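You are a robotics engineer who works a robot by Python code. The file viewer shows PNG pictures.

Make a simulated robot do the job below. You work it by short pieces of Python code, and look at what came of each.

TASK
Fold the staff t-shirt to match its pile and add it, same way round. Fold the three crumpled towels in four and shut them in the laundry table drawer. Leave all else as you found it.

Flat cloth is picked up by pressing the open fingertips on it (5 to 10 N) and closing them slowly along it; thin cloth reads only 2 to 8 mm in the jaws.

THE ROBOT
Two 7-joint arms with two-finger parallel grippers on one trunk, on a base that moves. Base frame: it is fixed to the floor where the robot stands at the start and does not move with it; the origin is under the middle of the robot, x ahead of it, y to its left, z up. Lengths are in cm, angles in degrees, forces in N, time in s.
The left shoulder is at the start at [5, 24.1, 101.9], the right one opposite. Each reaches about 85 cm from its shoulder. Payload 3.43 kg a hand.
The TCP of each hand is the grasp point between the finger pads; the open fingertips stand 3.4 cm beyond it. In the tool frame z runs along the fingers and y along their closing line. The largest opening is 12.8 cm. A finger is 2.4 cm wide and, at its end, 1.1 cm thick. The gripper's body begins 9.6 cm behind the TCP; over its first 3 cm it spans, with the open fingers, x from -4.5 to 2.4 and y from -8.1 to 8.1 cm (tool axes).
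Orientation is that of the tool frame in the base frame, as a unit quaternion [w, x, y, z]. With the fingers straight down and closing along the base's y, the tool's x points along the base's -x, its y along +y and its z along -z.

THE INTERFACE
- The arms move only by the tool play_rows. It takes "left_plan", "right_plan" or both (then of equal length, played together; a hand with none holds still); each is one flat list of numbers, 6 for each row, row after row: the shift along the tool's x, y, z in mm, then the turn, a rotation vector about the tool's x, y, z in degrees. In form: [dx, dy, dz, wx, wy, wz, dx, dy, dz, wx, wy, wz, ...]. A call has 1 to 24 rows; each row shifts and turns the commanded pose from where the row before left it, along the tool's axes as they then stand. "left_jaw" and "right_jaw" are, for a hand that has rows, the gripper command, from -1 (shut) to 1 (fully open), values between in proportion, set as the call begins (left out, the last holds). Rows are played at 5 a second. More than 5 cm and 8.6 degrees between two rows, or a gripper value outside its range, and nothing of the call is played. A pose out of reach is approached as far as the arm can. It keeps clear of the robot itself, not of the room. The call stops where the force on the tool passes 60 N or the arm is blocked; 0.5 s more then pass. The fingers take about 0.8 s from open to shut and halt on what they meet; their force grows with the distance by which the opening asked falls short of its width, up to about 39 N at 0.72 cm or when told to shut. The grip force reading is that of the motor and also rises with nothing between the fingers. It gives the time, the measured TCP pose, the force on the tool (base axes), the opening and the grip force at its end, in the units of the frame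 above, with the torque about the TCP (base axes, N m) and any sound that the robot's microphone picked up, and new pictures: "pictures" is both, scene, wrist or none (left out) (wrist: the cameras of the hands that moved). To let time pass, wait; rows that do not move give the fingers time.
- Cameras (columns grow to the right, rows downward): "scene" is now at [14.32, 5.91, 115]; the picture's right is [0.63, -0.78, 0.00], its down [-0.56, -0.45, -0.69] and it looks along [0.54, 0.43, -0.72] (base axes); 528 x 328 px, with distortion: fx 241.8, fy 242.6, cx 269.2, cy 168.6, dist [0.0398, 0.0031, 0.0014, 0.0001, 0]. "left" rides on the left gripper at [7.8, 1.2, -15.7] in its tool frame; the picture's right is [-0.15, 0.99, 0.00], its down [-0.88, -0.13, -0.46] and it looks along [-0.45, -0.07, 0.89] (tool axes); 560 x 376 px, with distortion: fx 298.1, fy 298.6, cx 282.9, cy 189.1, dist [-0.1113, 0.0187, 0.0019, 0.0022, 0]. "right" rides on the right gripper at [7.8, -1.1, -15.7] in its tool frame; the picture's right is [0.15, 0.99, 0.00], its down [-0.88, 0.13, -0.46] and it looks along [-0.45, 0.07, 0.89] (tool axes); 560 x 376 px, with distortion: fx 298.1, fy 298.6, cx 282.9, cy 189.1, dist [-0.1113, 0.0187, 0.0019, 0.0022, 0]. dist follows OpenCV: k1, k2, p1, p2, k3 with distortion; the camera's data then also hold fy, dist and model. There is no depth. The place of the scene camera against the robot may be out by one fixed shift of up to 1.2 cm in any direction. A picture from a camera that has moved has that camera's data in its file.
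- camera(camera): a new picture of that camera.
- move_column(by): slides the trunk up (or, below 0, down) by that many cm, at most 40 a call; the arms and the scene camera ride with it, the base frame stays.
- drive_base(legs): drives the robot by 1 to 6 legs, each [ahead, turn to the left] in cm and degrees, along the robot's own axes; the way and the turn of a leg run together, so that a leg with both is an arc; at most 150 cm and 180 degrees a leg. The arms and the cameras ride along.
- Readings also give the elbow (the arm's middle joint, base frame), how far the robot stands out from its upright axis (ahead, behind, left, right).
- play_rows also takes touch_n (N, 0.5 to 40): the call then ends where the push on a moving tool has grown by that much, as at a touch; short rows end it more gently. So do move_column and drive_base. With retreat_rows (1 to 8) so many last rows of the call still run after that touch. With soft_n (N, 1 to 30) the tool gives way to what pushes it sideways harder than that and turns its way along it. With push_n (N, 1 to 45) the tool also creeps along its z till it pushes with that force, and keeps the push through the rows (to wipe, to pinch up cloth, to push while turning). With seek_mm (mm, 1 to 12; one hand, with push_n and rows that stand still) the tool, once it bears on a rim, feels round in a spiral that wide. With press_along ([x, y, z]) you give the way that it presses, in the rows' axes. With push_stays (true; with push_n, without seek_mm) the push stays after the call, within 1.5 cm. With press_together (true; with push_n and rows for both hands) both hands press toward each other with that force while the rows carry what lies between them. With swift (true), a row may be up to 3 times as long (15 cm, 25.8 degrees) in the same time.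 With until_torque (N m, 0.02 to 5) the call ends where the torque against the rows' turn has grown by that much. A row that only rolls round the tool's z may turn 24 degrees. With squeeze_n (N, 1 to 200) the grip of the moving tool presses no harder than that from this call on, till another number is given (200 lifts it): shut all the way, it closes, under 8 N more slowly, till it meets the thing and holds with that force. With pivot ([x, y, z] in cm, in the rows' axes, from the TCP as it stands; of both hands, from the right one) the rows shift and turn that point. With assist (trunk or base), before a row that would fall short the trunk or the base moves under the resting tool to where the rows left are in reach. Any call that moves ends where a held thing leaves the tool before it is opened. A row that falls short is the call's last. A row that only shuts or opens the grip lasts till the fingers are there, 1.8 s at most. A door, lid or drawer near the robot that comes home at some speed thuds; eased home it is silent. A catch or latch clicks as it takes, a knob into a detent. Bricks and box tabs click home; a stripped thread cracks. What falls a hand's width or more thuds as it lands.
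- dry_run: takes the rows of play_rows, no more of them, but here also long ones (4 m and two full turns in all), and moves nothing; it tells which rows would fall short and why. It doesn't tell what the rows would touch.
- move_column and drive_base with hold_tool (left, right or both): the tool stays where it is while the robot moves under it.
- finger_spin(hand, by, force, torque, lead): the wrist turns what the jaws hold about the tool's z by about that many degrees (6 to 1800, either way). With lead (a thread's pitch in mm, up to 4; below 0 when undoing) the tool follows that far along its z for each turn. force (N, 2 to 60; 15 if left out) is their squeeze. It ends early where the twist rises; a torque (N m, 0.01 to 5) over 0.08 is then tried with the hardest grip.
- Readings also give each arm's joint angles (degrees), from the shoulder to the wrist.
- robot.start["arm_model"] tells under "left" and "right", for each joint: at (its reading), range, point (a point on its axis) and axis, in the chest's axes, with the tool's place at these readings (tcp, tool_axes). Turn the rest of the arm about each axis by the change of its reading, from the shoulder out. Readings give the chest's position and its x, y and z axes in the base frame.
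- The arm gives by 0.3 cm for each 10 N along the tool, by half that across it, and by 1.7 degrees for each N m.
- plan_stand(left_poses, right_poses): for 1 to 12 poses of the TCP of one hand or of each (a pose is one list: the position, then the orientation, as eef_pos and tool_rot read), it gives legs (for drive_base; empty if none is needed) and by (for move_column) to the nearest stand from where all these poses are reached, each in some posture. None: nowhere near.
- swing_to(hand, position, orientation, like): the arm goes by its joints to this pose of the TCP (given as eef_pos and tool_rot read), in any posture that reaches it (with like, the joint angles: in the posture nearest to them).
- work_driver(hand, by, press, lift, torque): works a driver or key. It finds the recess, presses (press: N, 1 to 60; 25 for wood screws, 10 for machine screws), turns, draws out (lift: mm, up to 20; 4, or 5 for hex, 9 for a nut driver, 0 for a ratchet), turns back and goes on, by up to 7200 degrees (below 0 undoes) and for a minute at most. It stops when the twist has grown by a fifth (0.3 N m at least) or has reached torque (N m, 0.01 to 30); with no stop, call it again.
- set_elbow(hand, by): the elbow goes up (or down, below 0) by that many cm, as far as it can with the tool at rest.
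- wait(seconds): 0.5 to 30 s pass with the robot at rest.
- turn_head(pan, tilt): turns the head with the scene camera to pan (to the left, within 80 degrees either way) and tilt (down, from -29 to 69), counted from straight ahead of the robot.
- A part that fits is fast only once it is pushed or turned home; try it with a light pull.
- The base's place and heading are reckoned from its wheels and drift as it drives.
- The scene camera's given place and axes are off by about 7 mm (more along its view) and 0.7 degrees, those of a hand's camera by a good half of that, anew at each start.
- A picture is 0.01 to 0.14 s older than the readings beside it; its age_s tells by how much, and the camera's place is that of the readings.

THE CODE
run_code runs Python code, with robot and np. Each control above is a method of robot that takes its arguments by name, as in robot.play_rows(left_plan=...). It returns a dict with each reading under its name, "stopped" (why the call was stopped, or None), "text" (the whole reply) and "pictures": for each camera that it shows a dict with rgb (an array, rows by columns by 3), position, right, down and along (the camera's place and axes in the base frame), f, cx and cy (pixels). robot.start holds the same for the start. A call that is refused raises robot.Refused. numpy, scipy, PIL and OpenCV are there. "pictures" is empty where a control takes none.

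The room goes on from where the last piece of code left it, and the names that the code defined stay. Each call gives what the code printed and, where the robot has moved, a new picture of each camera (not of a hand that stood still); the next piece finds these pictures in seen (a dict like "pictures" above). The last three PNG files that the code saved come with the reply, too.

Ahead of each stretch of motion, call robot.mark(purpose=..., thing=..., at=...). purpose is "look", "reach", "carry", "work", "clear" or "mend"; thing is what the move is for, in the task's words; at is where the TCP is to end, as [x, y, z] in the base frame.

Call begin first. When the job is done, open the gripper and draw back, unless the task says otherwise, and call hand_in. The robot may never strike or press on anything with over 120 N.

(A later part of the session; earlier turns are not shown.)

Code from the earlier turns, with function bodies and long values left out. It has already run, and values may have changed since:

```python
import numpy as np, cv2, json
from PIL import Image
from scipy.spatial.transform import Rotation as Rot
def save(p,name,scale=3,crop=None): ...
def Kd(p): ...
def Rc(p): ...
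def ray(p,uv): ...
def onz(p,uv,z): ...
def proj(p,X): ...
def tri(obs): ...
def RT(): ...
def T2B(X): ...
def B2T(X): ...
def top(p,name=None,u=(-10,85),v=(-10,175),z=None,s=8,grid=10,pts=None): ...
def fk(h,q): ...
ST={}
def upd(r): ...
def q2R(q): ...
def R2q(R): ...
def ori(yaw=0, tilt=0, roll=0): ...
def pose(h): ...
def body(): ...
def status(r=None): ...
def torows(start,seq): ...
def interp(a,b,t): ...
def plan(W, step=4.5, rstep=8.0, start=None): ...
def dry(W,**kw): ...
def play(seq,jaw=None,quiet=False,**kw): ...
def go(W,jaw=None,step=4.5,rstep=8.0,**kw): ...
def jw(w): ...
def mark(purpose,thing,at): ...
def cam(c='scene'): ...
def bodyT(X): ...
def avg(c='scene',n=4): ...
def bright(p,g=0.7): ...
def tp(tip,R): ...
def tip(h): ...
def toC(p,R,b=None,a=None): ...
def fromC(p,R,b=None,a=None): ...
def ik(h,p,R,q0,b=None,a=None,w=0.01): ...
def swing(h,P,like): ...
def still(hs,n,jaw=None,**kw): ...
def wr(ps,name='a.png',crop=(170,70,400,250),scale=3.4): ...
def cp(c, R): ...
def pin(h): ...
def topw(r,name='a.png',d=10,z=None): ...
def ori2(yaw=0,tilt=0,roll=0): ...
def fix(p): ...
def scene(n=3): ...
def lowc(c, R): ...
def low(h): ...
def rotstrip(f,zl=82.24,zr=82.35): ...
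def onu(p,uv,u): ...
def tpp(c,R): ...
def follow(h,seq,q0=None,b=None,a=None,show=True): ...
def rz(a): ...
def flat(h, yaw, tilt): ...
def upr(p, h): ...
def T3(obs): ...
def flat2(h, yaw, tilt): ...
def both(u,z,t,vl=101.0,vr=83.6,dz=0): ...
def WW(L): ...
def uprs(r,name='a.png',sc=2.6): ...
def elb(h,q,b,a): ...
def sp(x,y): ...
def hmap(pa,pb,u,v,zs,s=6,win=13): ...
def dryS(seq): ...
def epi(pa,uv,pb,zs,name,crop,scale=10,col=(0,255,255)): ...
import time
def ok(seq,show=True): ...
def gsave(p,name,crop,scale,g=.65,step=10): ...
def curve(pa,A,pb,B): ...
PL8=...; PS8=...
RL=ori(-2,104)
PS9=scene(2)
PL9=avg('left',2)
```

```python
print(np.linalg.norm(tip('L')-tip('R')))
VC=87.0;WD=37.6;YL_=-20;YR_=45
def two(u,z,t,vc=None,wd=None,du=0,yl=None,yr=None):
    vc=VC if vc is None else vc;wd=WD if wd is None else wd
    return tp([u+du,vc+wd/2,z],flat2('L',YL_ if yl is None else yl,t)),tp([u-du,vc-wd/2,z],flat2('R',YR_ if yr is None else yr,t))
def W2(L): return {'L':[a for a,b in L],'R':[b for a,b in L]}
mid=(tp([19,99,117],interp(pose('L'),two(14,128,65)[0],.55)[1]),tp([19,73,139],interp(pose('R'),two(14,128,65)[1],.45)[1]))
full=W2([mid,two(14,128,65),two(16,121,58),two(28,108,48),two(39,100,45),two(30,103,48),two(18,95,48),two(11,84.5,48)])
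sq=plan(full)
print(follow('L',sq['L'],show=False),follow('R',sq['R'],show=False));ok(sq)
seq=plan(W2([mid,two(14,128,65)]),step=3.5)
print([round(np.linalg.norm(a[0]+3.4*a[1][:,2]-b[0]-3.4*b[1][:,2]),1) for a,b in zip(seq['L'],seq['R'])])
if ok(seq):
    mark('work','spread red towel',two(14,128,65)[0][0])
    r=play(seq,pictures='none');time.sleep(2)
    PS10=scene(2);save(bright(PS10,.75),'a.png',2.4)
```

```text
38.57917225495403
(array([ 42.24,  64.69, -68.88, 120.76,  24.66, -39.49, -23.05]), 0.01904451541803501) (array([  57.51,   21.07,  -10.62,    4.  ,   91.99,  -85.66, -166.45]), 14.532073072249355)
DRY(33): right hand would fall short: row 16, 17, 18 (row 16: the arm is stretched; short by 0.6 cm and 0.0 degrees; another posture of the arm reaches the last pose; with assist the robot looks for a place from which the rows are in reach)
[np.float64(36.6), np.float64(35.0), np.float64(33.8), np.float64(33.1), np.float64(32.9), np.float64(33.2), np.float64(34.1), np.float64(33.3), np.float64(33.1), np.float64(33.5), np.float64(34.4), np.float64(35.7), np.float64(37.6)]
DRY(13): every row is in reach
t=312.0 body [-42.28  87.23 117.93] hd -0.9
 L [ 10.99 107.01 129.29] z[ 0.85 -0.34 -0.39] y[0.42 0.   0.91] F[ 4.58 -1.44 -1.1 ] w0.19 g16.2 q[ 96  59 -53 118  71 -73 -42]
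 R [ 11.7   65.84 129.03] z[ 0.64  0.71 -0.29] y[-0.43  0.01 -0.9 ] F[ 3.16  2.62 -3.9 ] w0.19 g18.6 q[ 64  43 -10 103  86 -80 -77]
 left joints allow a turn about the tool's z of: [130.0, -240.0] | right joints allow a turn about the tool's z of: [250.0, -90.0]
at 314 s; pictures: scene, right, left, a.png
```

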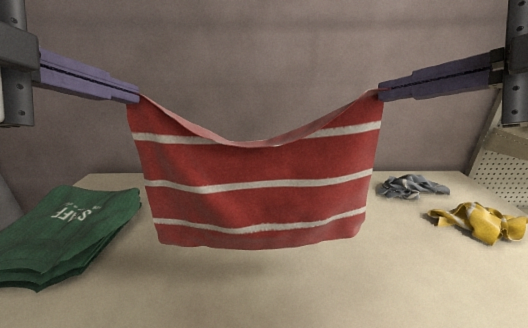

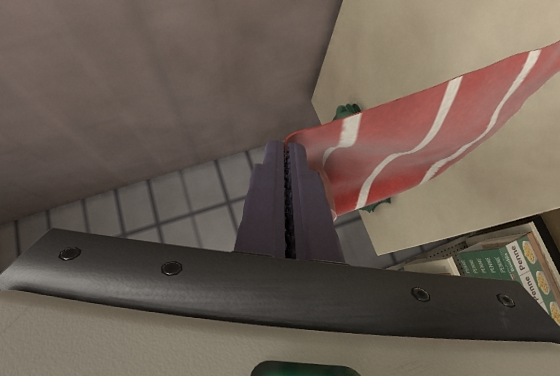

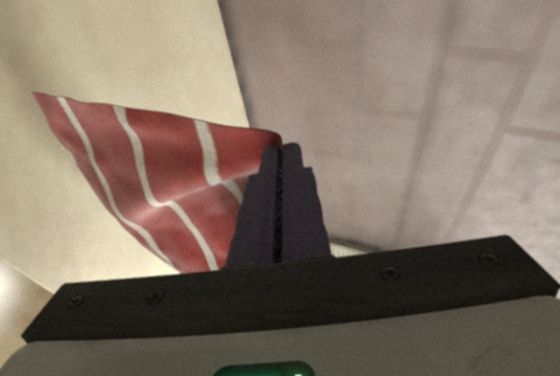

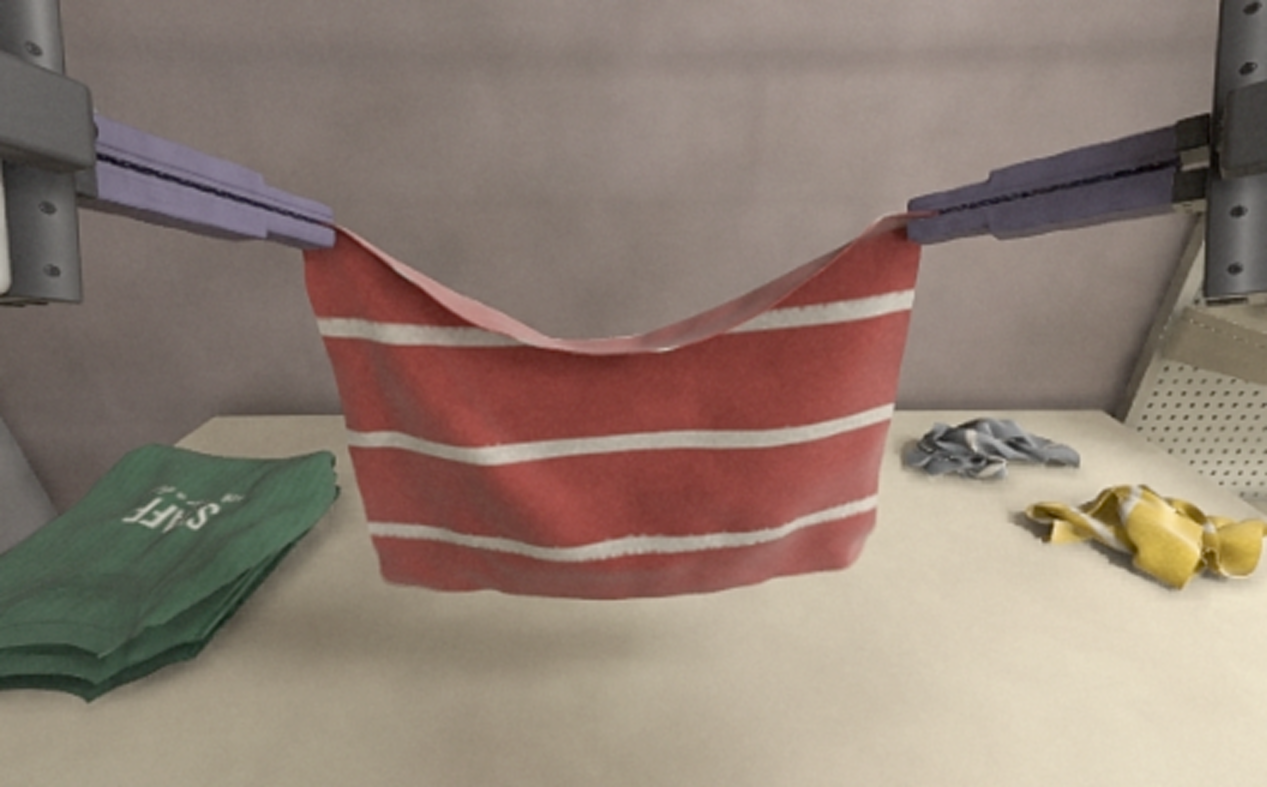

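```python
PS10=scene(2);PL10=avg('left',2);PR10=avg('right',2)
gsave(PS10,'a.png',(110,70,400,270),4.5);gsave(PL10,'b.png',(20,70,310,290),4);gsave(PR10,'c.png',(270,20,560,240),4)
```

```text
at 314 s; pictures: a.png, b.png, c.png
```

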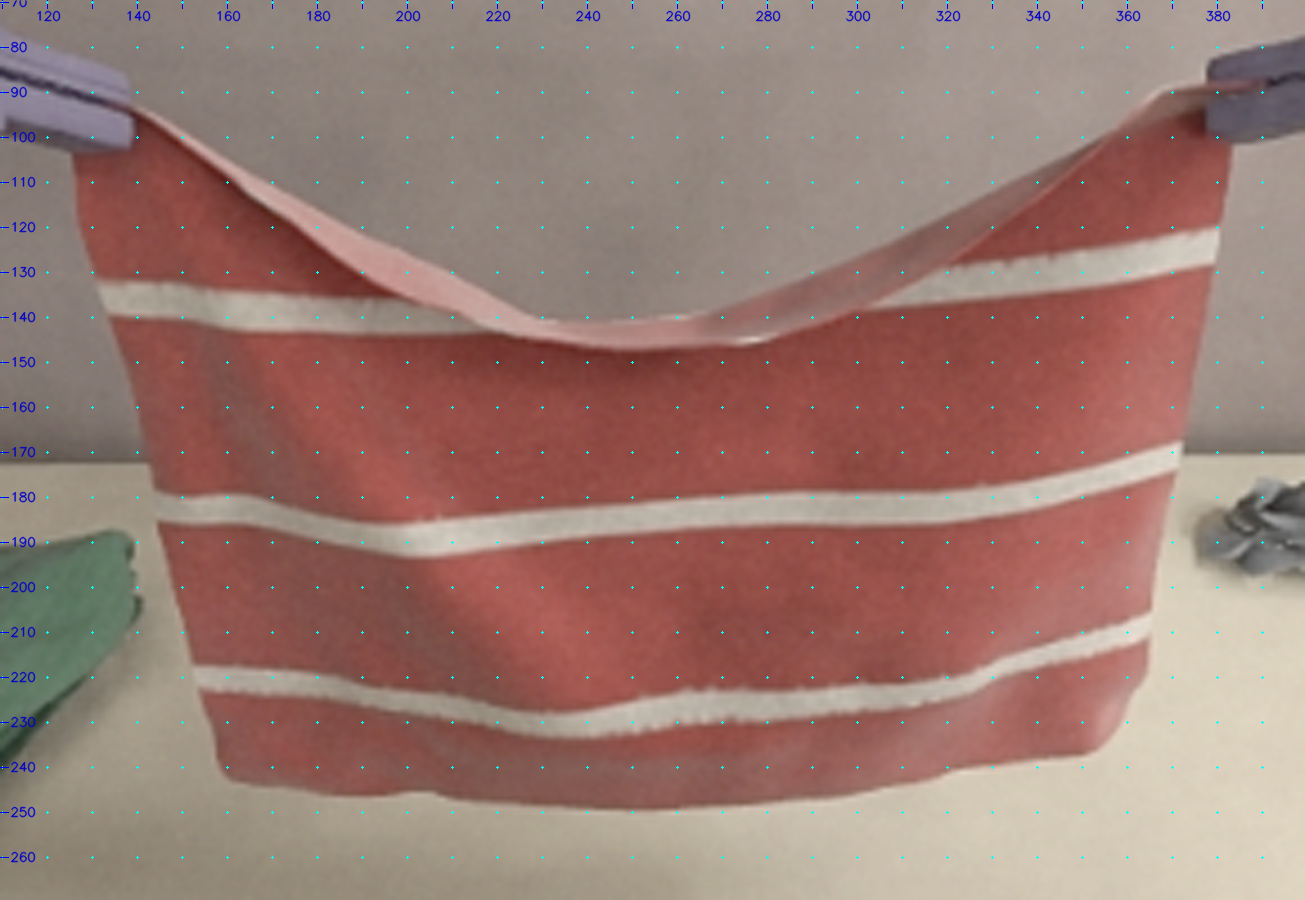

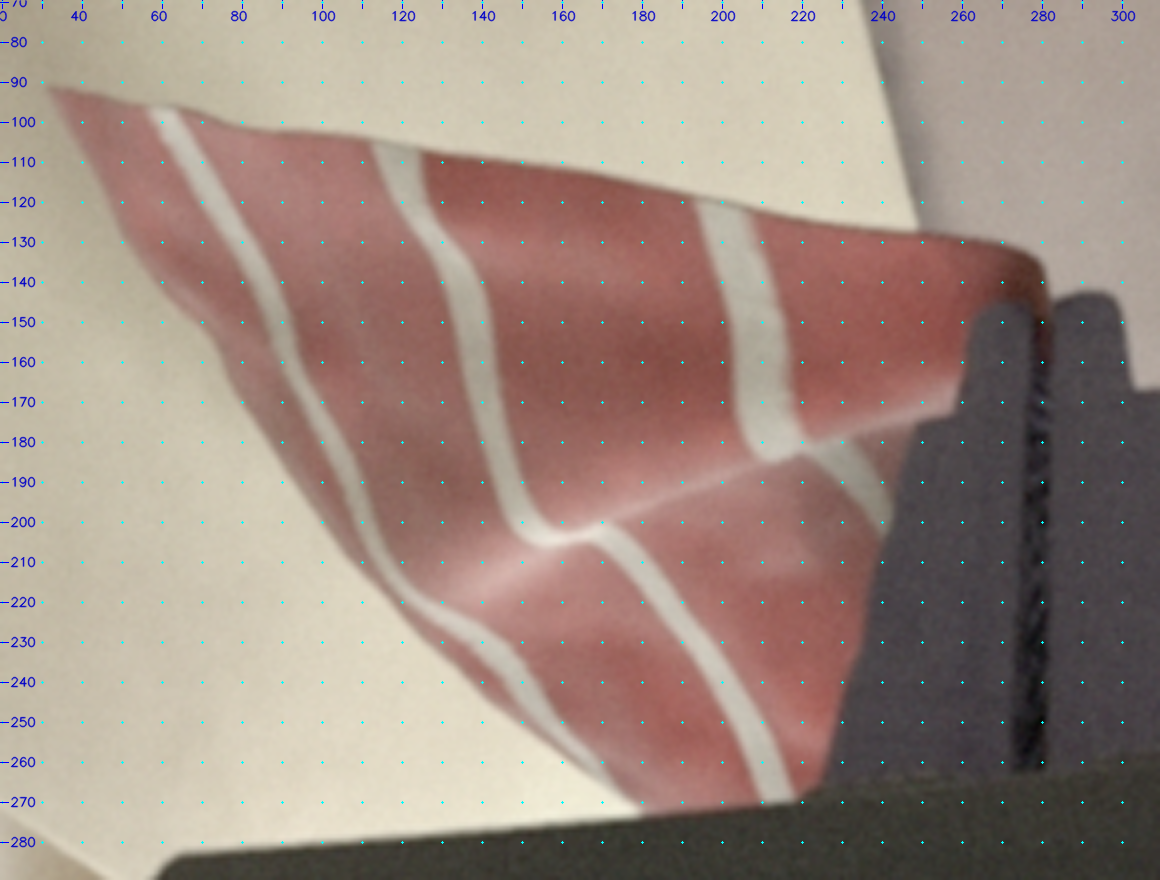

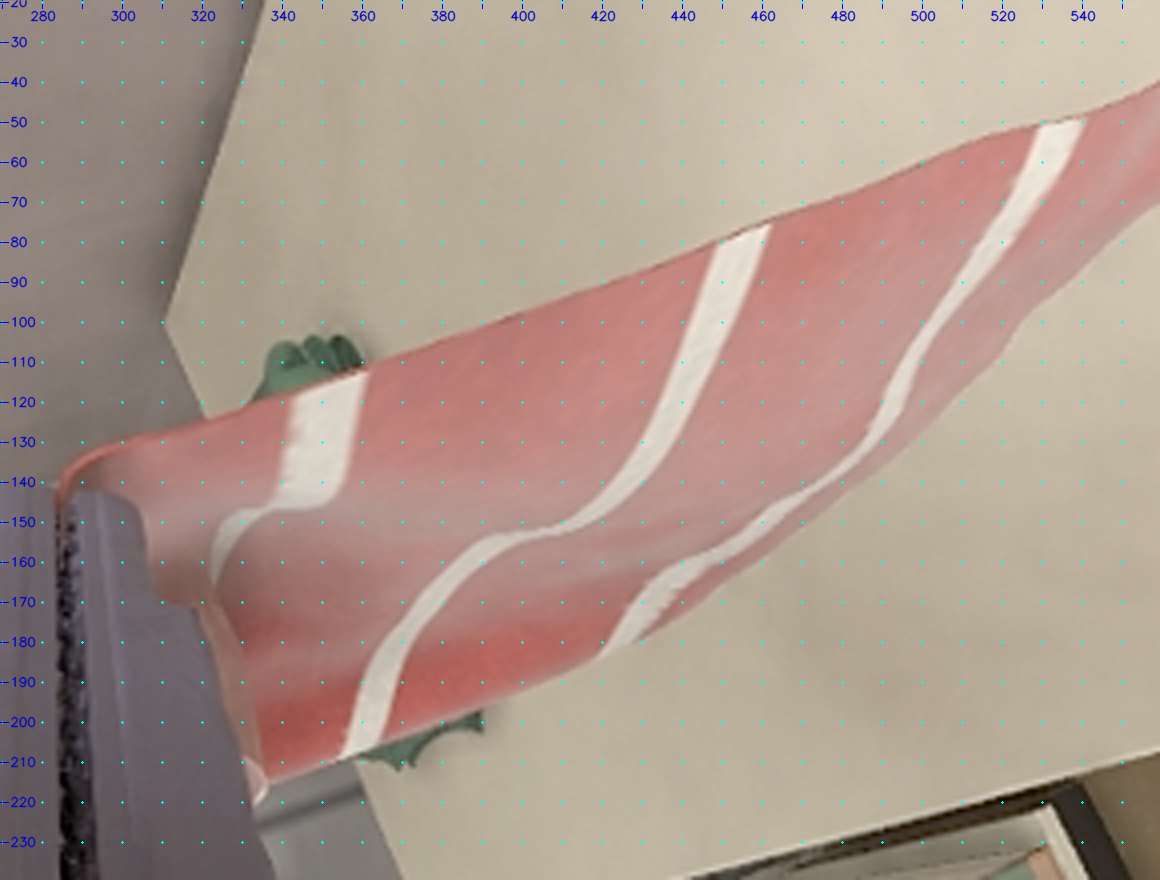

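```python
for n,o in [('L1',[(PS10,(132,135.5)),(PL10,(200,119.5))]),('L2',[(PS10,(144,182)),(PL10,(118,105.5))]),('L3',[(PS10,(152.5,220)),(PL10,(60,96))]),('L4',[(PS10,(159,241.5)),(PL10,(32,91.5))]),
            ('R1',[(PS10,(380,124)),(PR10,(353,115))]),('R2',[(PS10,(371.5,170.5)),(PR10,(456,77))]),('R3',[(PS10,(365,208.5)),(PR10,(535,49.5))])]:
    print(n,*T3(o))
print(tip('L'),tip('R'))
print(onu(PS10,[(250,146),(250,249),(352,236)],12.5))
```

```text
L1 [ 14.78 108.19 121.05] [0.08, 0.08]
L2 [ 15.1  108.49 111.96] [0.07, 0.07]
L3 [ 15.31 108.9  103.05] [0.09, 0.09]
L4 [ 15.71 108.98  96.96] [0.06, 0.06]
R1 [ 15.49  66.73 122.51] [0.08, 0.08]
R2 [ 16.19  66.09 113.35] [0.08, 0.08]
R3 [ 16.84  65.5  104.22] [0.01, 0.01]
[ 13.89 105.85 127.95] [ 13.89  68.25 128.03]
[[ 12.5   88.59 119.95]
 [ 12.5   89.37  97.54]
 [ 12.5   69.07 100.81]]
at 314 s; pictures: none, as the robot has not moved
```

```python
WD=41.0
def dz(P,d): return ((P[0][0]+[0,0,d],P[0][1]),(P[1][0]-[0,0,d],P[1][1]))
L1=[dz(two(9,117,58),.5),dz(two(13,112,56),.5),dz(two(22,104,55),.4),dz(two(29,98.5,55),.3),two(34.5,95.5,55)]
L2=[two(26,96.5,52),two(19,91,50),two(11.5,84.3,48)]
sq=plan(W2(L1+L2),step=4)
print(follow('L',sq['L'],show=False),follow('R',sq['R'],show=False))
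if ok(sq):
    mark('work','lay and fold red towel',L1[-1][0][0])
    r=upd(robot.turn_head(pan=0,tilt=40))
    r=go(W2(L1),step=[4,3,3,2.5,2],pictures='none')
    PS11=scene(2);save(bright(PS11,.75),'a.png',2.4);top(bright(PS11,.8),'b.png',u=(-8,50),v=(55,120),s=14,grid=5)
```

```text
(array([ 42.21,  66.72, -68.61, 119.1 ,  27.23, -36.22, -25.36]), 0.011062008766852779) (array([   8.08,   35.28,   -4.42,   96.47,   84.31,  -59.73, -113.57]), 0.03183695823156787)
DRY(24): every row is in reach
t=320.1 body [-42.28  87.24 117.98] hd -0.9
 L [ 31.72 108.78  97.28] z[ 0.77 -0.34 -0.54] y[ 0.58 -0.01  0.82] F[ 1.56 -1.08 -2.2 ] w0.19 g16.1 q[ 70  41 -71  73  65 -34 -66]
 R [32.63 64.03 96.96] z[ 0.58  0.71 -0.4 ] y[-0.57 -0.   -0.82] F[ 3.27  3.01 -3.7 ] w0.19 g18.6 q[  63   20  -16   31   84  -65 -138]
 left joints allow a turn about the tool's z of: [360.0, -300.0] | right joints allow a turn about the tool's z of: [310.0, -30.0]
at 321 s; pictures: scene, right, left, a.png, b.png
```

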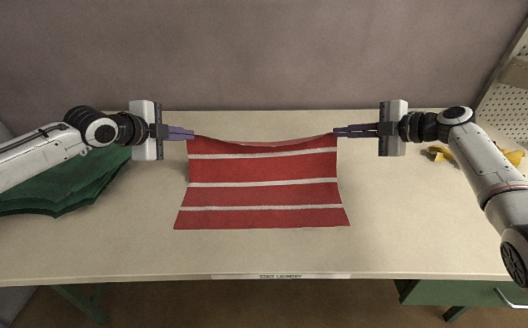

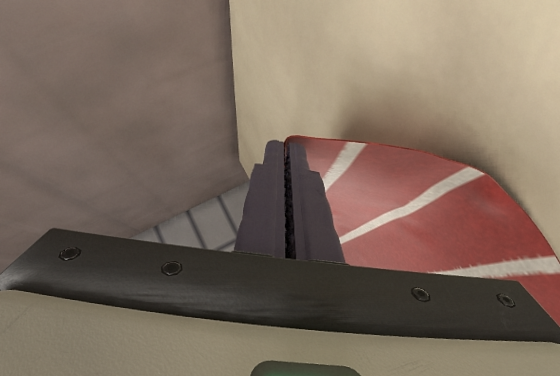

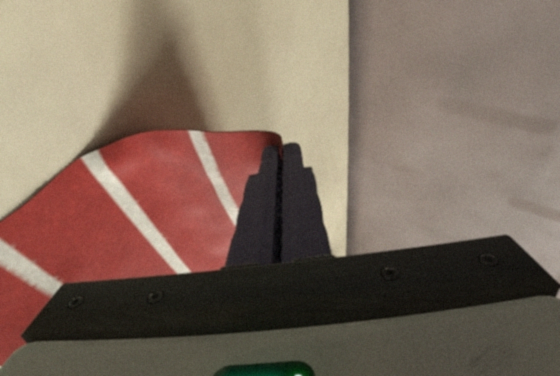

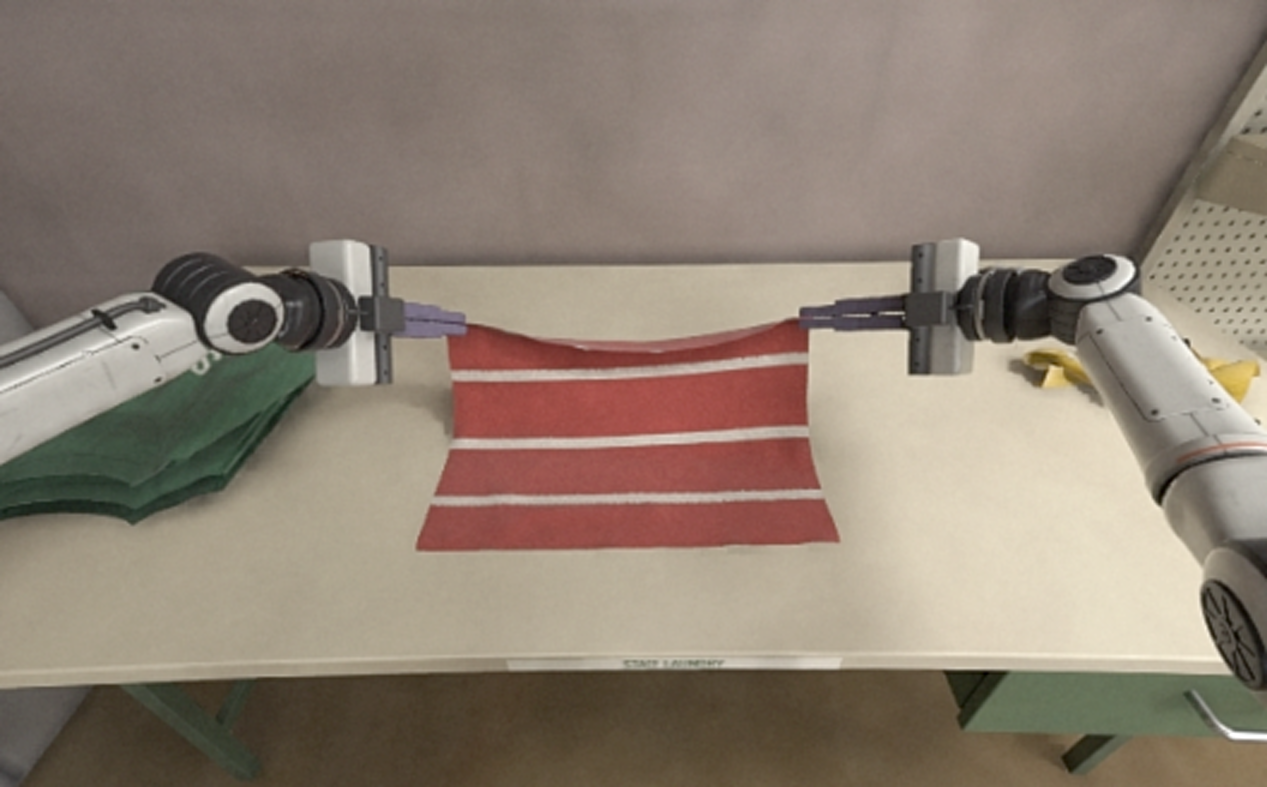

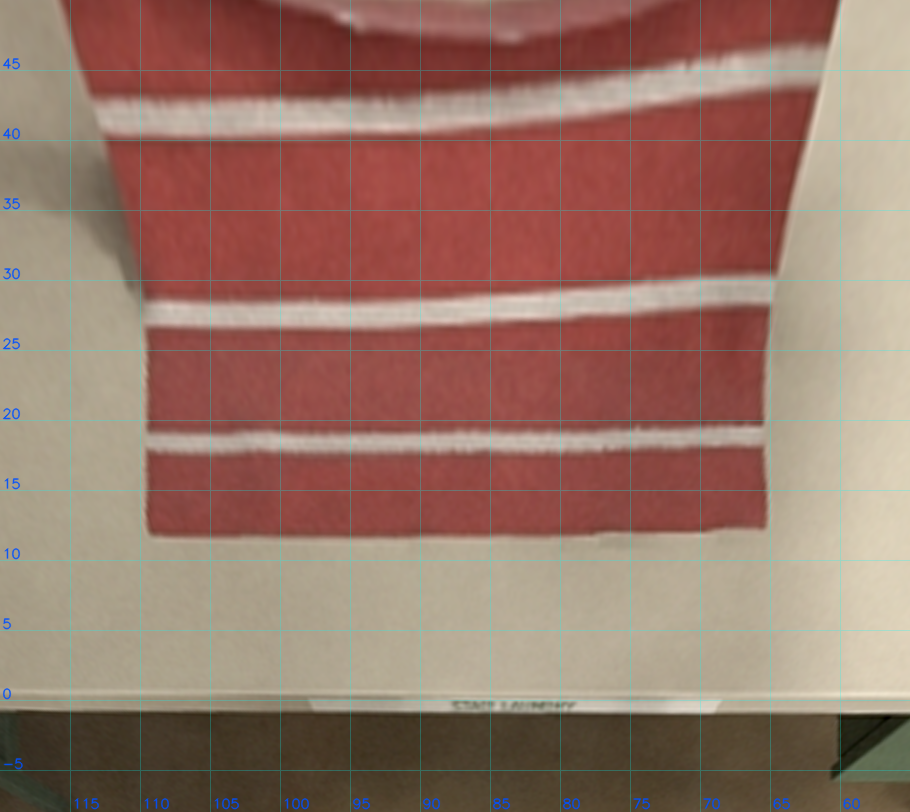

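```python
VC=87.1;WD=41.3
L2=[two(28,96.3,51),two(21,91.5,45),two(15.3,86.2,40)]
sq=plan(W2(L2),step=2.5)
if ok(sq):
    r=play(sq,pictures='none')
    PS12=scene(2);PL12=avg('left',2);PR12=avg('right',2)
    save(bright(PS12,.75),'a.png',5,crop=(130,150,400,260));top(bright(PS12,.8),'b.png',u=(0,40),v=(55,120),s=16,grid=5,z=82.3)
    Image.fromarray(np.hstack([cv2.resize(upr(PL12,'L'),None,fx=1.6,fy=1.6),cv2.resize(upr(PR12,'R'),None,fx=1.6,fy=1.6)])).save('c.png')
```

```text
DRY(11): every row is in reach
t=323.2 body [-42.28  87.24 117.96] hd -0.9
 L [ 13.17 108.81  88.73] z[ 0.6  -0.34 -0.72] y[0.77 0.   0.64] F[ 2.08  0.33 -1.8 ] w0.19 g16.3 q[ 58  62 -74 110  53 -43 -40]
 R [13.76 64.07 88.09] z[ 0.46  0.7  -0.55] y[-0.77  0.   -0.64] F[ 1.93  1.63 -2.4 ] w0.19 g18.8 q[  22   37  -11   88   83  -66 -104]
 left joints allow a turn about the tool's z of: [180.0, -290.0] | right joints allow a turn about the tool's z of: [280.0, -60.0]
at 323 s; pictures: scene, right, left, a.png, b.png, c.png
```

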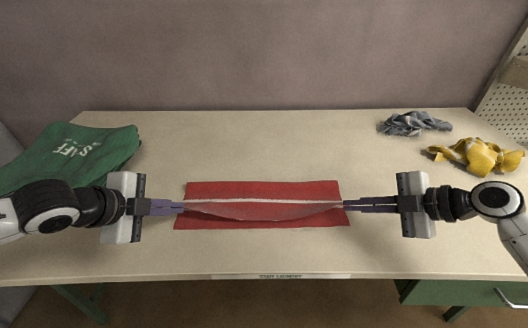

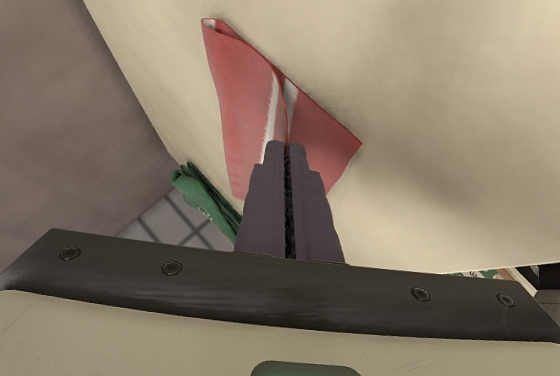

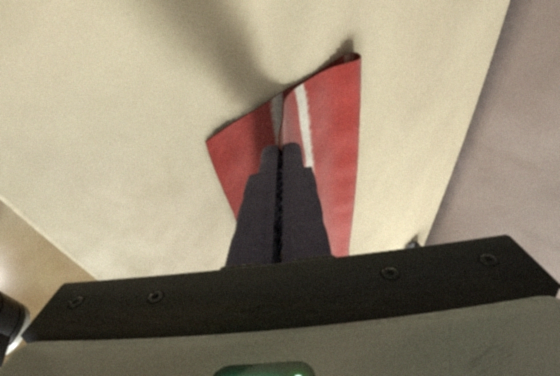

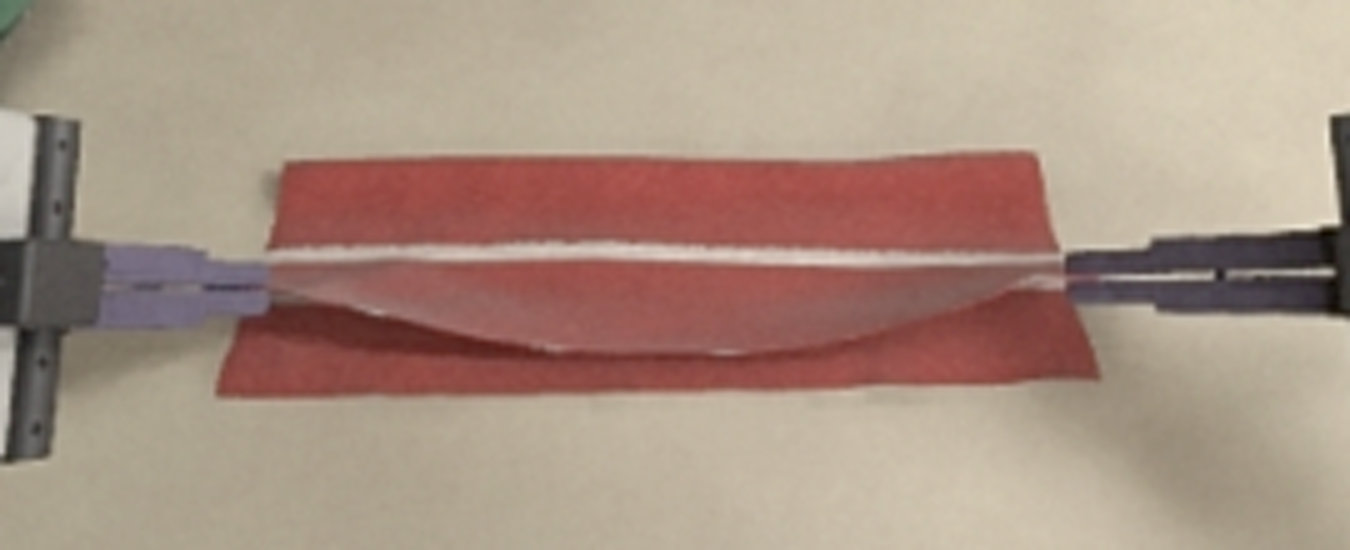

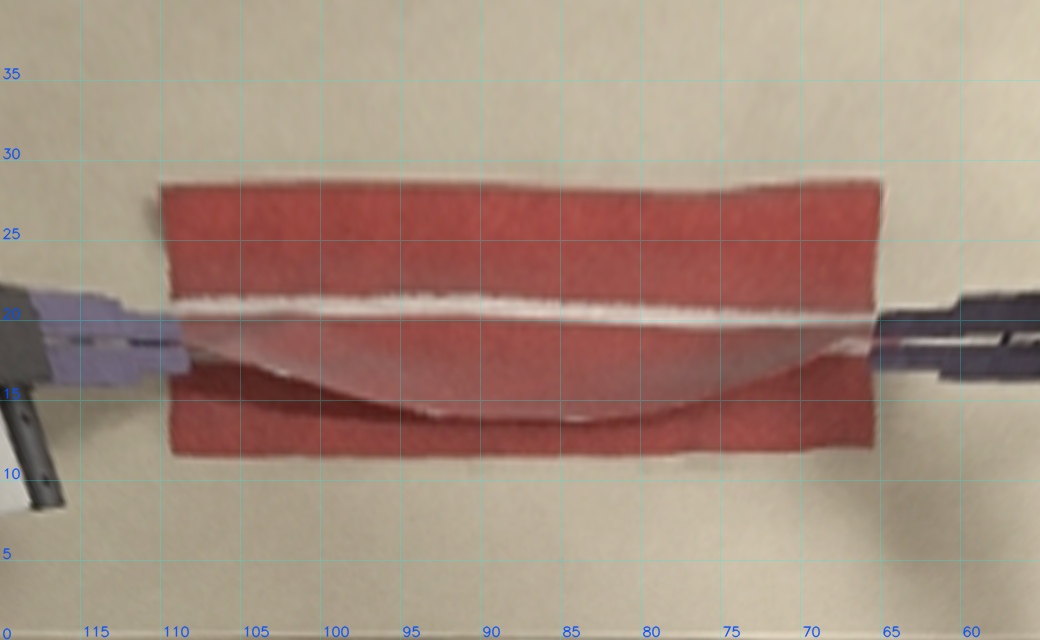

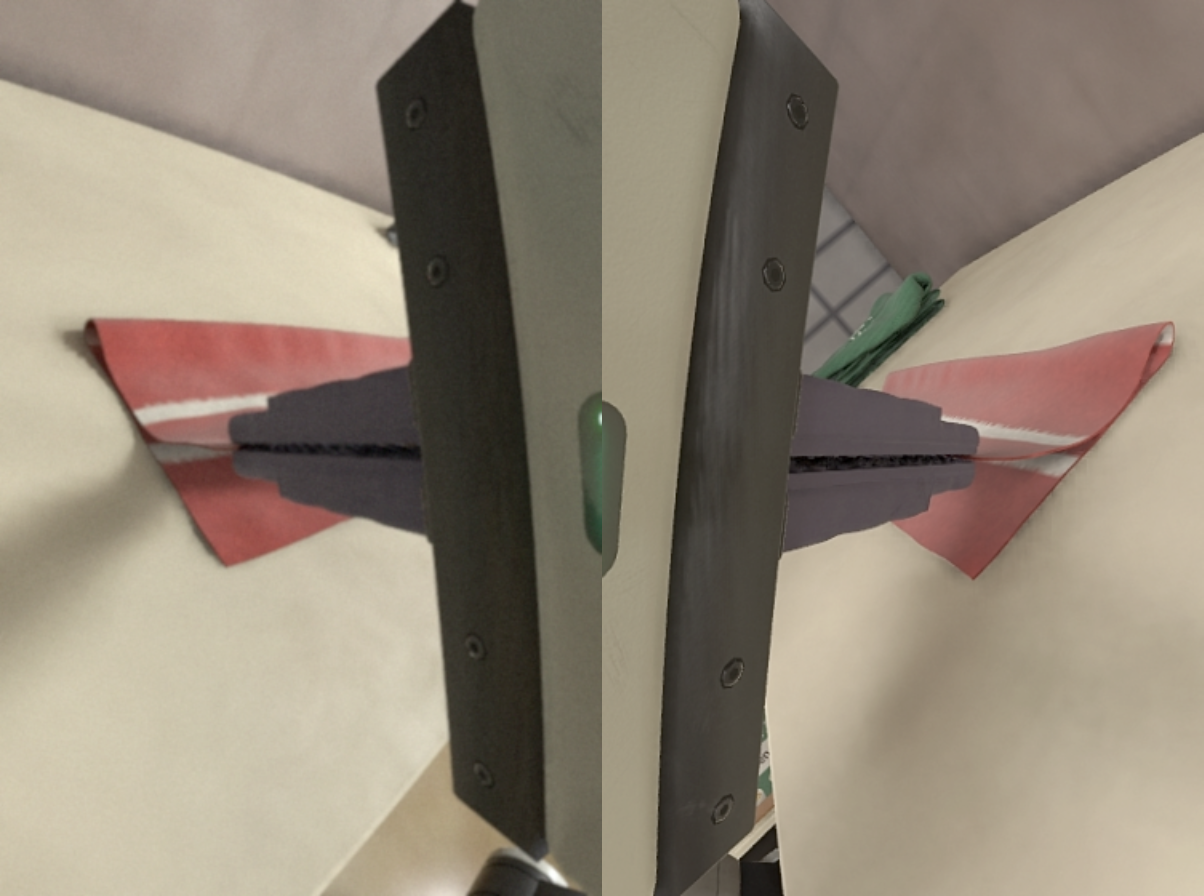

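```python
print('L corner',B2T(onz(PL12,[(206,140),(276,98)],82.2)),'upper stripe',B2T(onz(PL12,[(299,85)],82.6)),'crease',B2T(onz(PL12,[(359,53)],83.2)))
print('R corner',B2T(onz(PR12,[(362,145),(292,85)],82.2)),'upper stripe',B2T(onz(PR12,[(274,70)],82.6)),'crease',B2T(onz(PR12,[(203,19)],83.2)))
print(tip('L'),tip('R'))
gsave(PL12,'a.png',(190,40,380,200),6);gsave(PR12,'b.png',(190,5,380,165),6)
```

```text
L corner [[ 12.12 109.94  82.2 ]
 [ 18.58 109.9   82.2 ]] upper stripe [[ 20.72 110.13  82.6 ]] crease [[ 27.58 110.3   83.2 ]]
R corner [[12.41 64.29 82.2 ]
 [18.87 64.68 82.2 ]] upper stripe [[20.34 64.16 82.6 ]] crease [[27.51 64.4  83.2 ]]
[ 15.22 107.65  86.28] [15.32 66.46 86.23]
at 323 s; pictures: a.png, b.png
```

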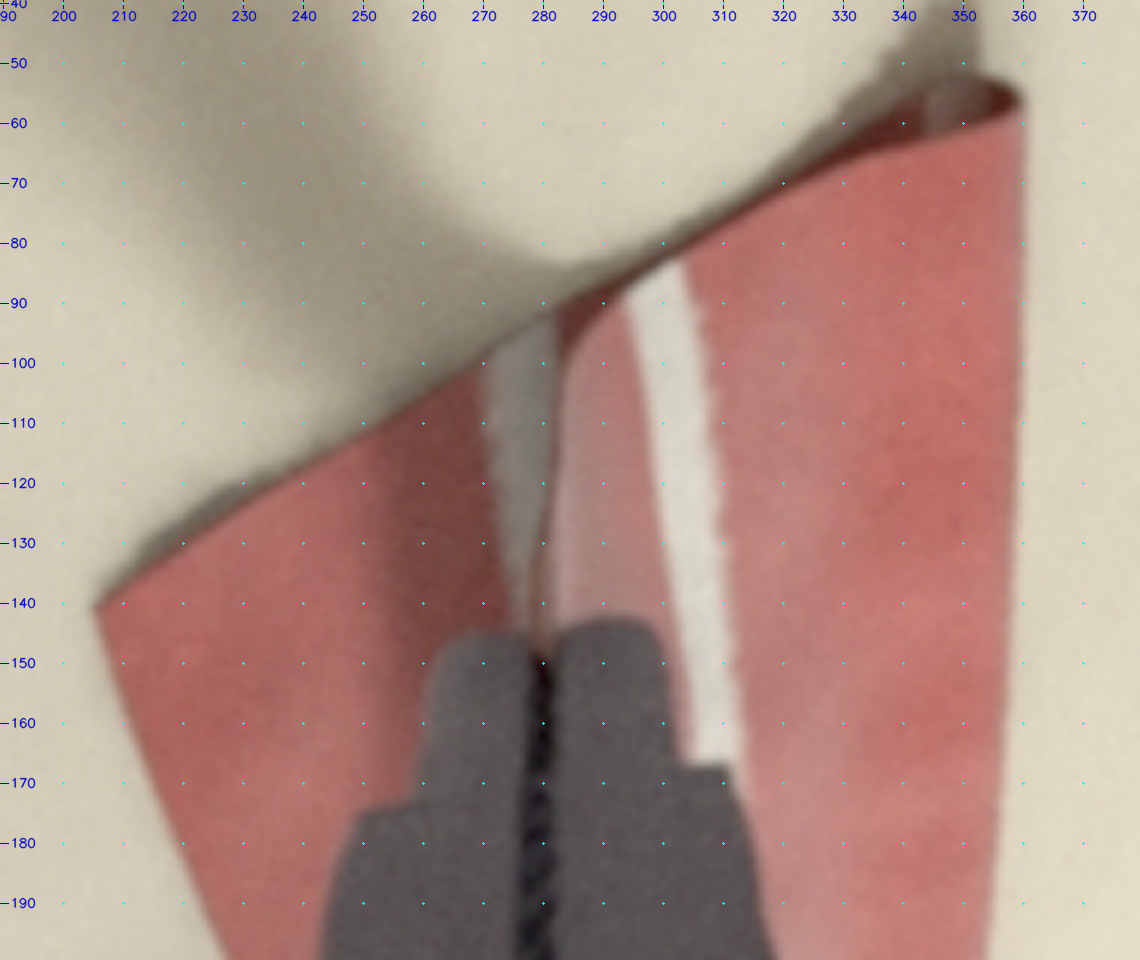

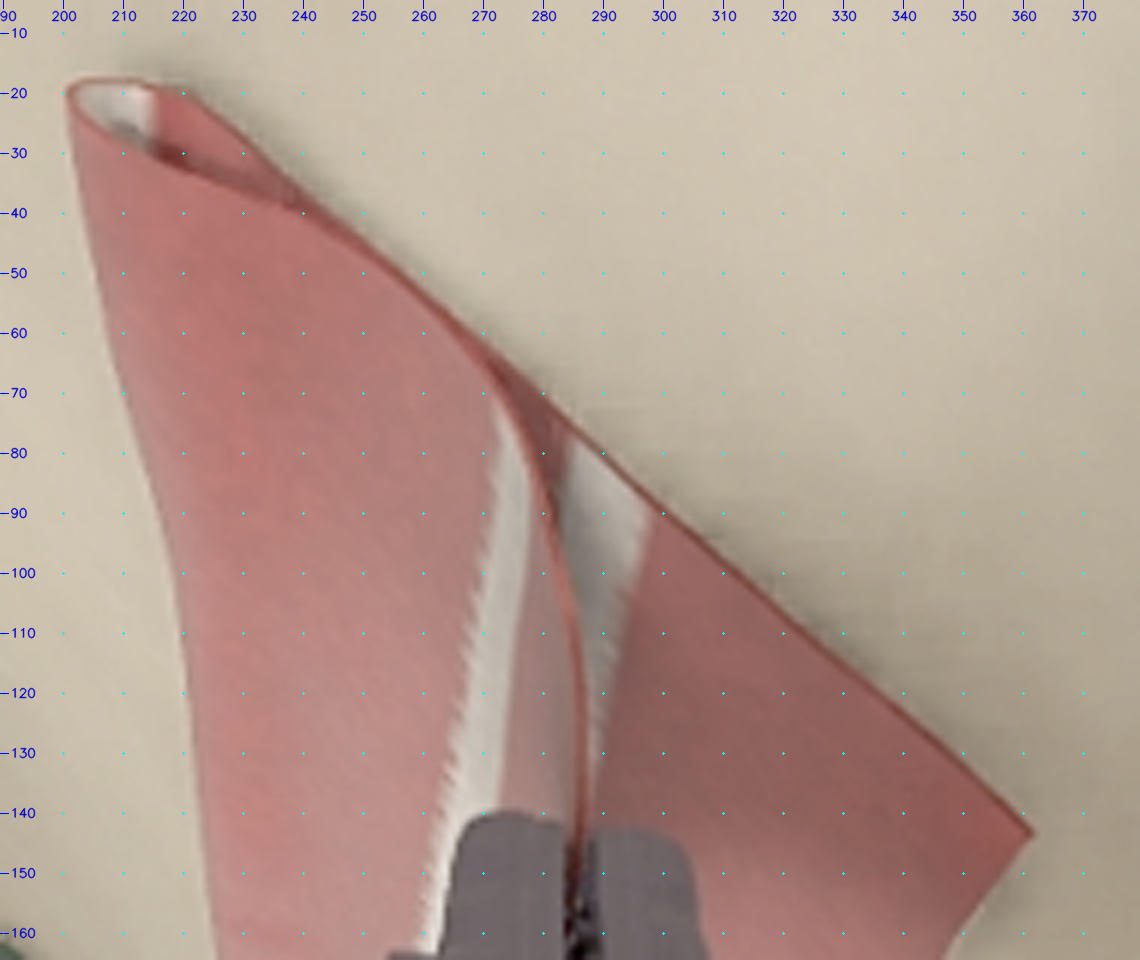

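```python
VC=87.15;WD=41.7
E1=two(13.3,86.0,40,du=-.25);E2=two(12.6,84.7,40,du=-.25)
r=go(W2([E1,E2]),step=1.2,pictures='none')
PS13=scene(2);top(bright(PS13,.8),'a.png',u=(0,40),v=(55,120),s=16,grid=5,z=82.3)
mark('clear','red towel',E2[0][0])
r=still('LR',3,jaw=jw(1.6),squeeze_n=200,pictures='none')
if min(ST['left_gripper_width'],ST['right_gripper_width'])<1.2: r=still('LR',2,pictures='none')
Wc={h:[(pose(h)[0]-4.5*pose(h)[1][:,2]+[0,0,.6],None)] for h in 'LR'}
r=go(Wc,step=2.3,pictures='none')
PS14=scene(2);top(bright(PS14,.8),'b.png',u=(0,40),v=(55,120),s=16,grid=5,z=82.3)
```

```text
t=324.6 body [-42.28  87.24 117.96] hd -0.9
 L [ 10.27 109.17  87.16] z[ 0.6  -0.34 -0.72] y[0.77 0.   0.64] F[ 3.82  0.24 -0.8 ] w0.19 g16.3 q[ 54  65 -74 115  47 -41 -36]
 R [11.25 63.92 86.6 ] z[ 0.45  0.71 -0.54] y[-0.76 -0.   -0.64] F[ 3.19  3.45 -1.2 ] w0.19 g19.1 q[  16   39  -10   92   86  -64 -105]
 left joints allow a turn about the tool's z of: [190.0, -270.0] | right joints allow a turn about the tool's z of: [280.0, -60.0]
t=325.8 body [-42.28  87.24 117.96] hd -0.9
 L [ 10.29 109.17  87.14] z[ 0.6  -0.34 -0.72] y[0.77 0.   0.64] F[ 3.6  0.2 -0.7] w1.59 g0.0 q[ 54  65 -74 115  47 -41 -36]
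 R [11.25 63.93 86.6 ] z[ 0.45  0.71 -0.54] y[-0.77 -0.   -0.64] F[ 3.35  3.3  -1.1 ] w1.59 g0.2 q[  16   39  -10   92   86  -64 -105]
 left joints allow a turn about the tool's z of: [190.0, -270.0] | right joints allow a turn about the tool's z of: [280.0, -60.0]
t=327.0 body [-42.28  87.24 117.96] hd -0.9
 L [  7.6  110.77  90.95] z[ 0.6  -0.34 -0.72] y[0.77 0.   0.64] F[ 1.04 -1.45 -2.  ] w1.59 g0.0 q[ 56  73 -72 123  52 -43 -37]
 R [ 9.21 60.75 89.6 ] z[ 0.45  0.71 -0.54] y[-0.77 -0.   -0.64] F[ 3.15  1.17 -3.5 ] w1.59 g0.1 q[  13   44   -5   96   90  -67 -104]
 left joints allow a turn about the tool's z of: [140.0, -280.0] | right joints allow a turn about the tool's z of: [270.0, -60.0]
at 327 s; pictures: scene, right, left, a.png, b.png
```

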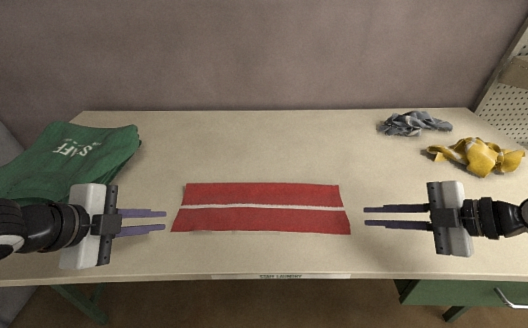

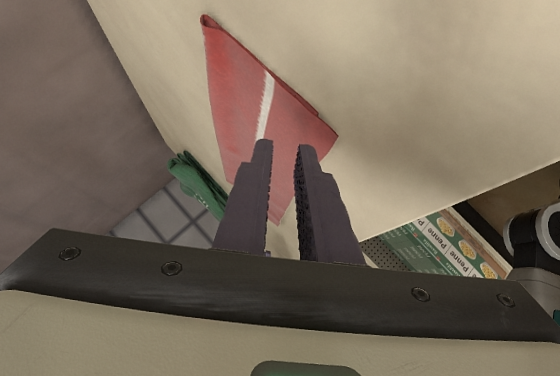

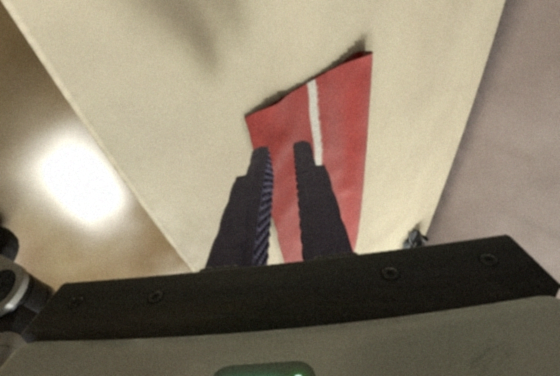

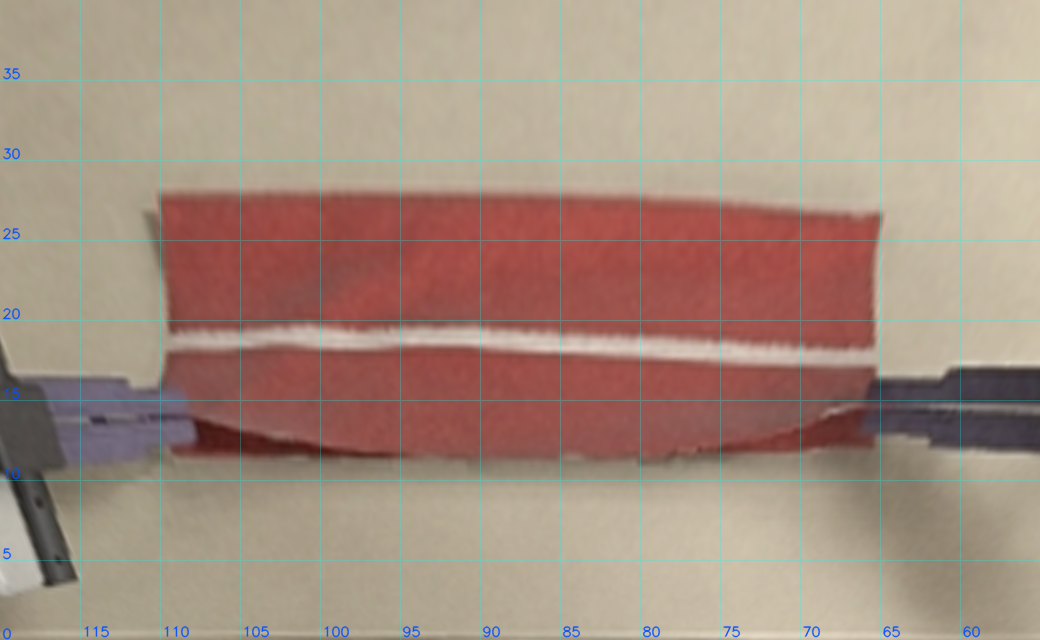

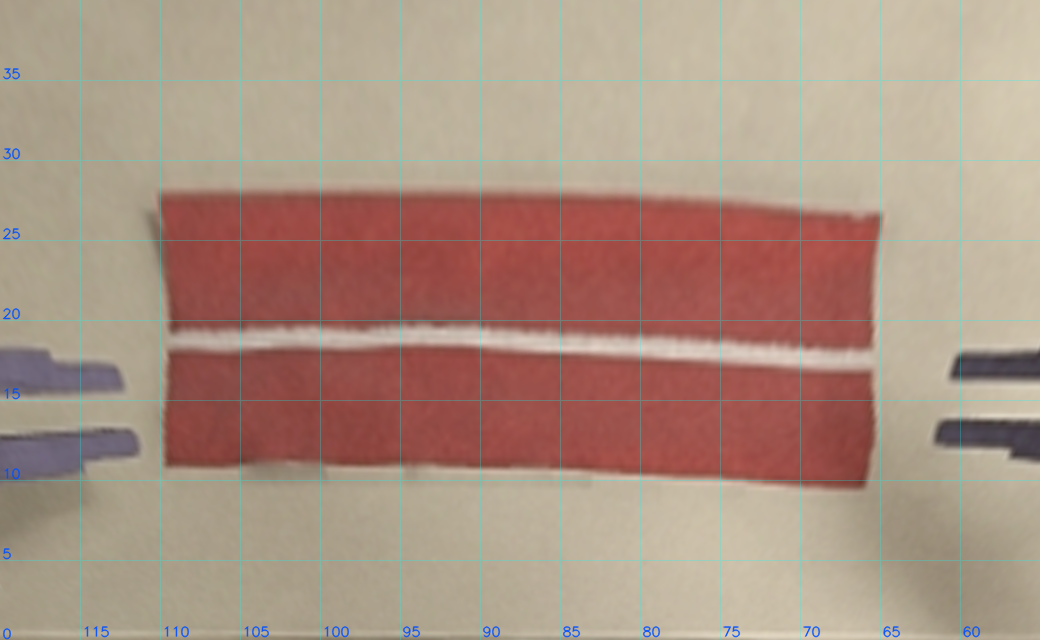

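```python
def rigid(P,c0,c1,ang,f):
    Rz=Rot.from_euler('z',ang*f,degrees=True).as_matrix();c0=np.r_[c0,0];c1=np.r_[c1,0]
    return (Rz@(P[0]-c0)+c0+(c1-c0)*f,Rz@P[1])
def lowy(c,R): # closed jaws, lower finger's outer tip edge at c
    s=-np.sign(R[2,1]);return (np.array(c,float)-3.4*R[:,2]-1.1*s*R[:,1],R)
c0=np.array([18.9,87.5]);c1=np.array([19.3,84.0]);ANG=91
RLp=ori(-90,25);RRp=flat('R',-55,42)
SL=lowc([19.6,101,82.5],RLp);SR=lowy([19.0,74.3,82.5],RRp)
up=lambda P,d:(P[0]+[0,0,d],P[1])
app={'L':[(np.array([14,107,92.]),interp(pose('L'),SL,.5)[1]),up(SL,2.0),up(SL,.5)],'R':[(np.array([13,70,93.]),interp(pose('R'),SR,.5)[1]),up(SR,2.0),up(SR,.5)]}
rot={'L':[rigid(SL,c0,c1,ANG,f) for f in np.linspace(0,1,16)[1:]],'R':[rigid(SR,c0,c1,ANG,f) for f in np.linspace(0,1,16)[1:]]}
sa=plan(app)
full={h:sa[h]+rot[h] for h in 'LR'}
for h in 'LR':
    q,w=follow(h,sa[h],show=False);print(h,q.round(),w);q,w=follow(h,rot[h],q0=q,show=False);print(h,q.round(),w)
print(len(sa['L']));ok(full)
print([l for l in r['text'].split('\n') if 'stands' in l])
```

```text
L [ 72.  23. -71.  48.  94. -78. -70.] 0.011335278895365342
L [ 60.   9. -77.  97.  36. -97.  81.] 0.012600837676583319
R [  49.  -10.  -43.   59.  -16. -104.   -3.] 0.011329769979288317
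R [  61.    0.  -41.   37.   47.  -50. -108.] 0.014859540167812591
13
DRY(28): every row is in reach
['stands out: [55.0, 28.0, 60.0, 52.0]']
at 327 s; pictures: scene
```

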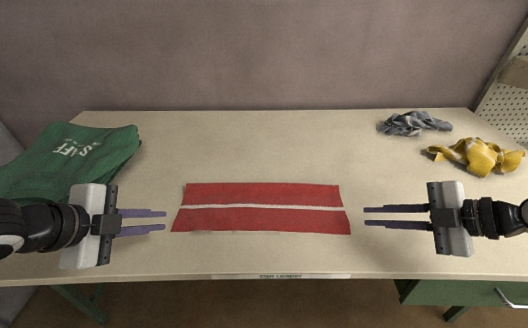

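```python
mark('reach','red towel',SL[0])
r=play(sa,jaw={'L':jw(5),'R':-1},quiet=True,pictures='none')
r=still('LR',3,push_n=7,pictures='none')
print(low('L'),tip('R'))
SL2,SR2=pose('L'),pose('R')
mark('work','swivel red towel',rigid(SL2,c0,c1,ANG,1)[0])
fs=np.linspace(0,1,16)[1:]
def rotseq(fs_): 
    s={'L':[rigid(SL2,c0,c1,ANG,f) for f in fs_],'R':[rigid(SR2,c0,c1,ANG,f) for f in fs_]}
    for h in 'LR':
        z=pose(h)[0][2];s[h]=[(np.r_[p[:2],z],R) for p,R in s[h]]
    return s
r=play(rotseq(fs[:6]),push_n=7,pictures='none')
PS15=scene(2);save(bright(PS15,.8),'a.png',4,crop=(110,100,420,300))
```

```text
t=331.0 body [-42.28  87.24 117.95] hd -0.9
 L [ 19.58 101.11  85.82] z[ 0.   -0.43 -0.9 ] y[ 1. -0.  0.] F[0.96 0.45 1.  ] w4.99 g0.0 q[ 72  23 -72  47  94 -77 -70]
 R [18.44 75.13 85.83] z[ 0.38 -0.55 -0.75] y[-0.43  0.61 -0.67] F[-0.74  3.55 -1.3 ] w0.00 g30.4 q[  51   -7  -47   59  -12 -103   -1]
 left joints allow a turn about the tool's z of: [100.0, -240.0] | right joints allow a turn about the tool's z of: [80.0, -200.0]
[ 19.58 100.57  82.32] [19.74 73.27 83.3 ]
t=332.7 body [-42.28  87.24 117.94] hd -0.9
 L [11.81 97.21 85.78] z[ 0.26 -0.35 -0.9 ] y[0.81 0.59 0.  ] F[3.94 2.08 6.7 ] w4.98 g0.0 q[ 66  38 -76  94  70 -64   1]
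 R [26.33 75.43 85.4 ] z[ 0.63 -0.21 -0.74] y[-0.71  0.24 -0.67] F[ 1.39  0.85 -0.4 ] w0.00 g30.4 q[ 51   4 -48  64   2 -77 -31]
 left joints allow a turn about the tool's z of: [170.0, -220.0] | right joints allow a turn about the tool's z of: [140.0, -170.0]
at 333 s; pictures: scene, right, left, a.png
```

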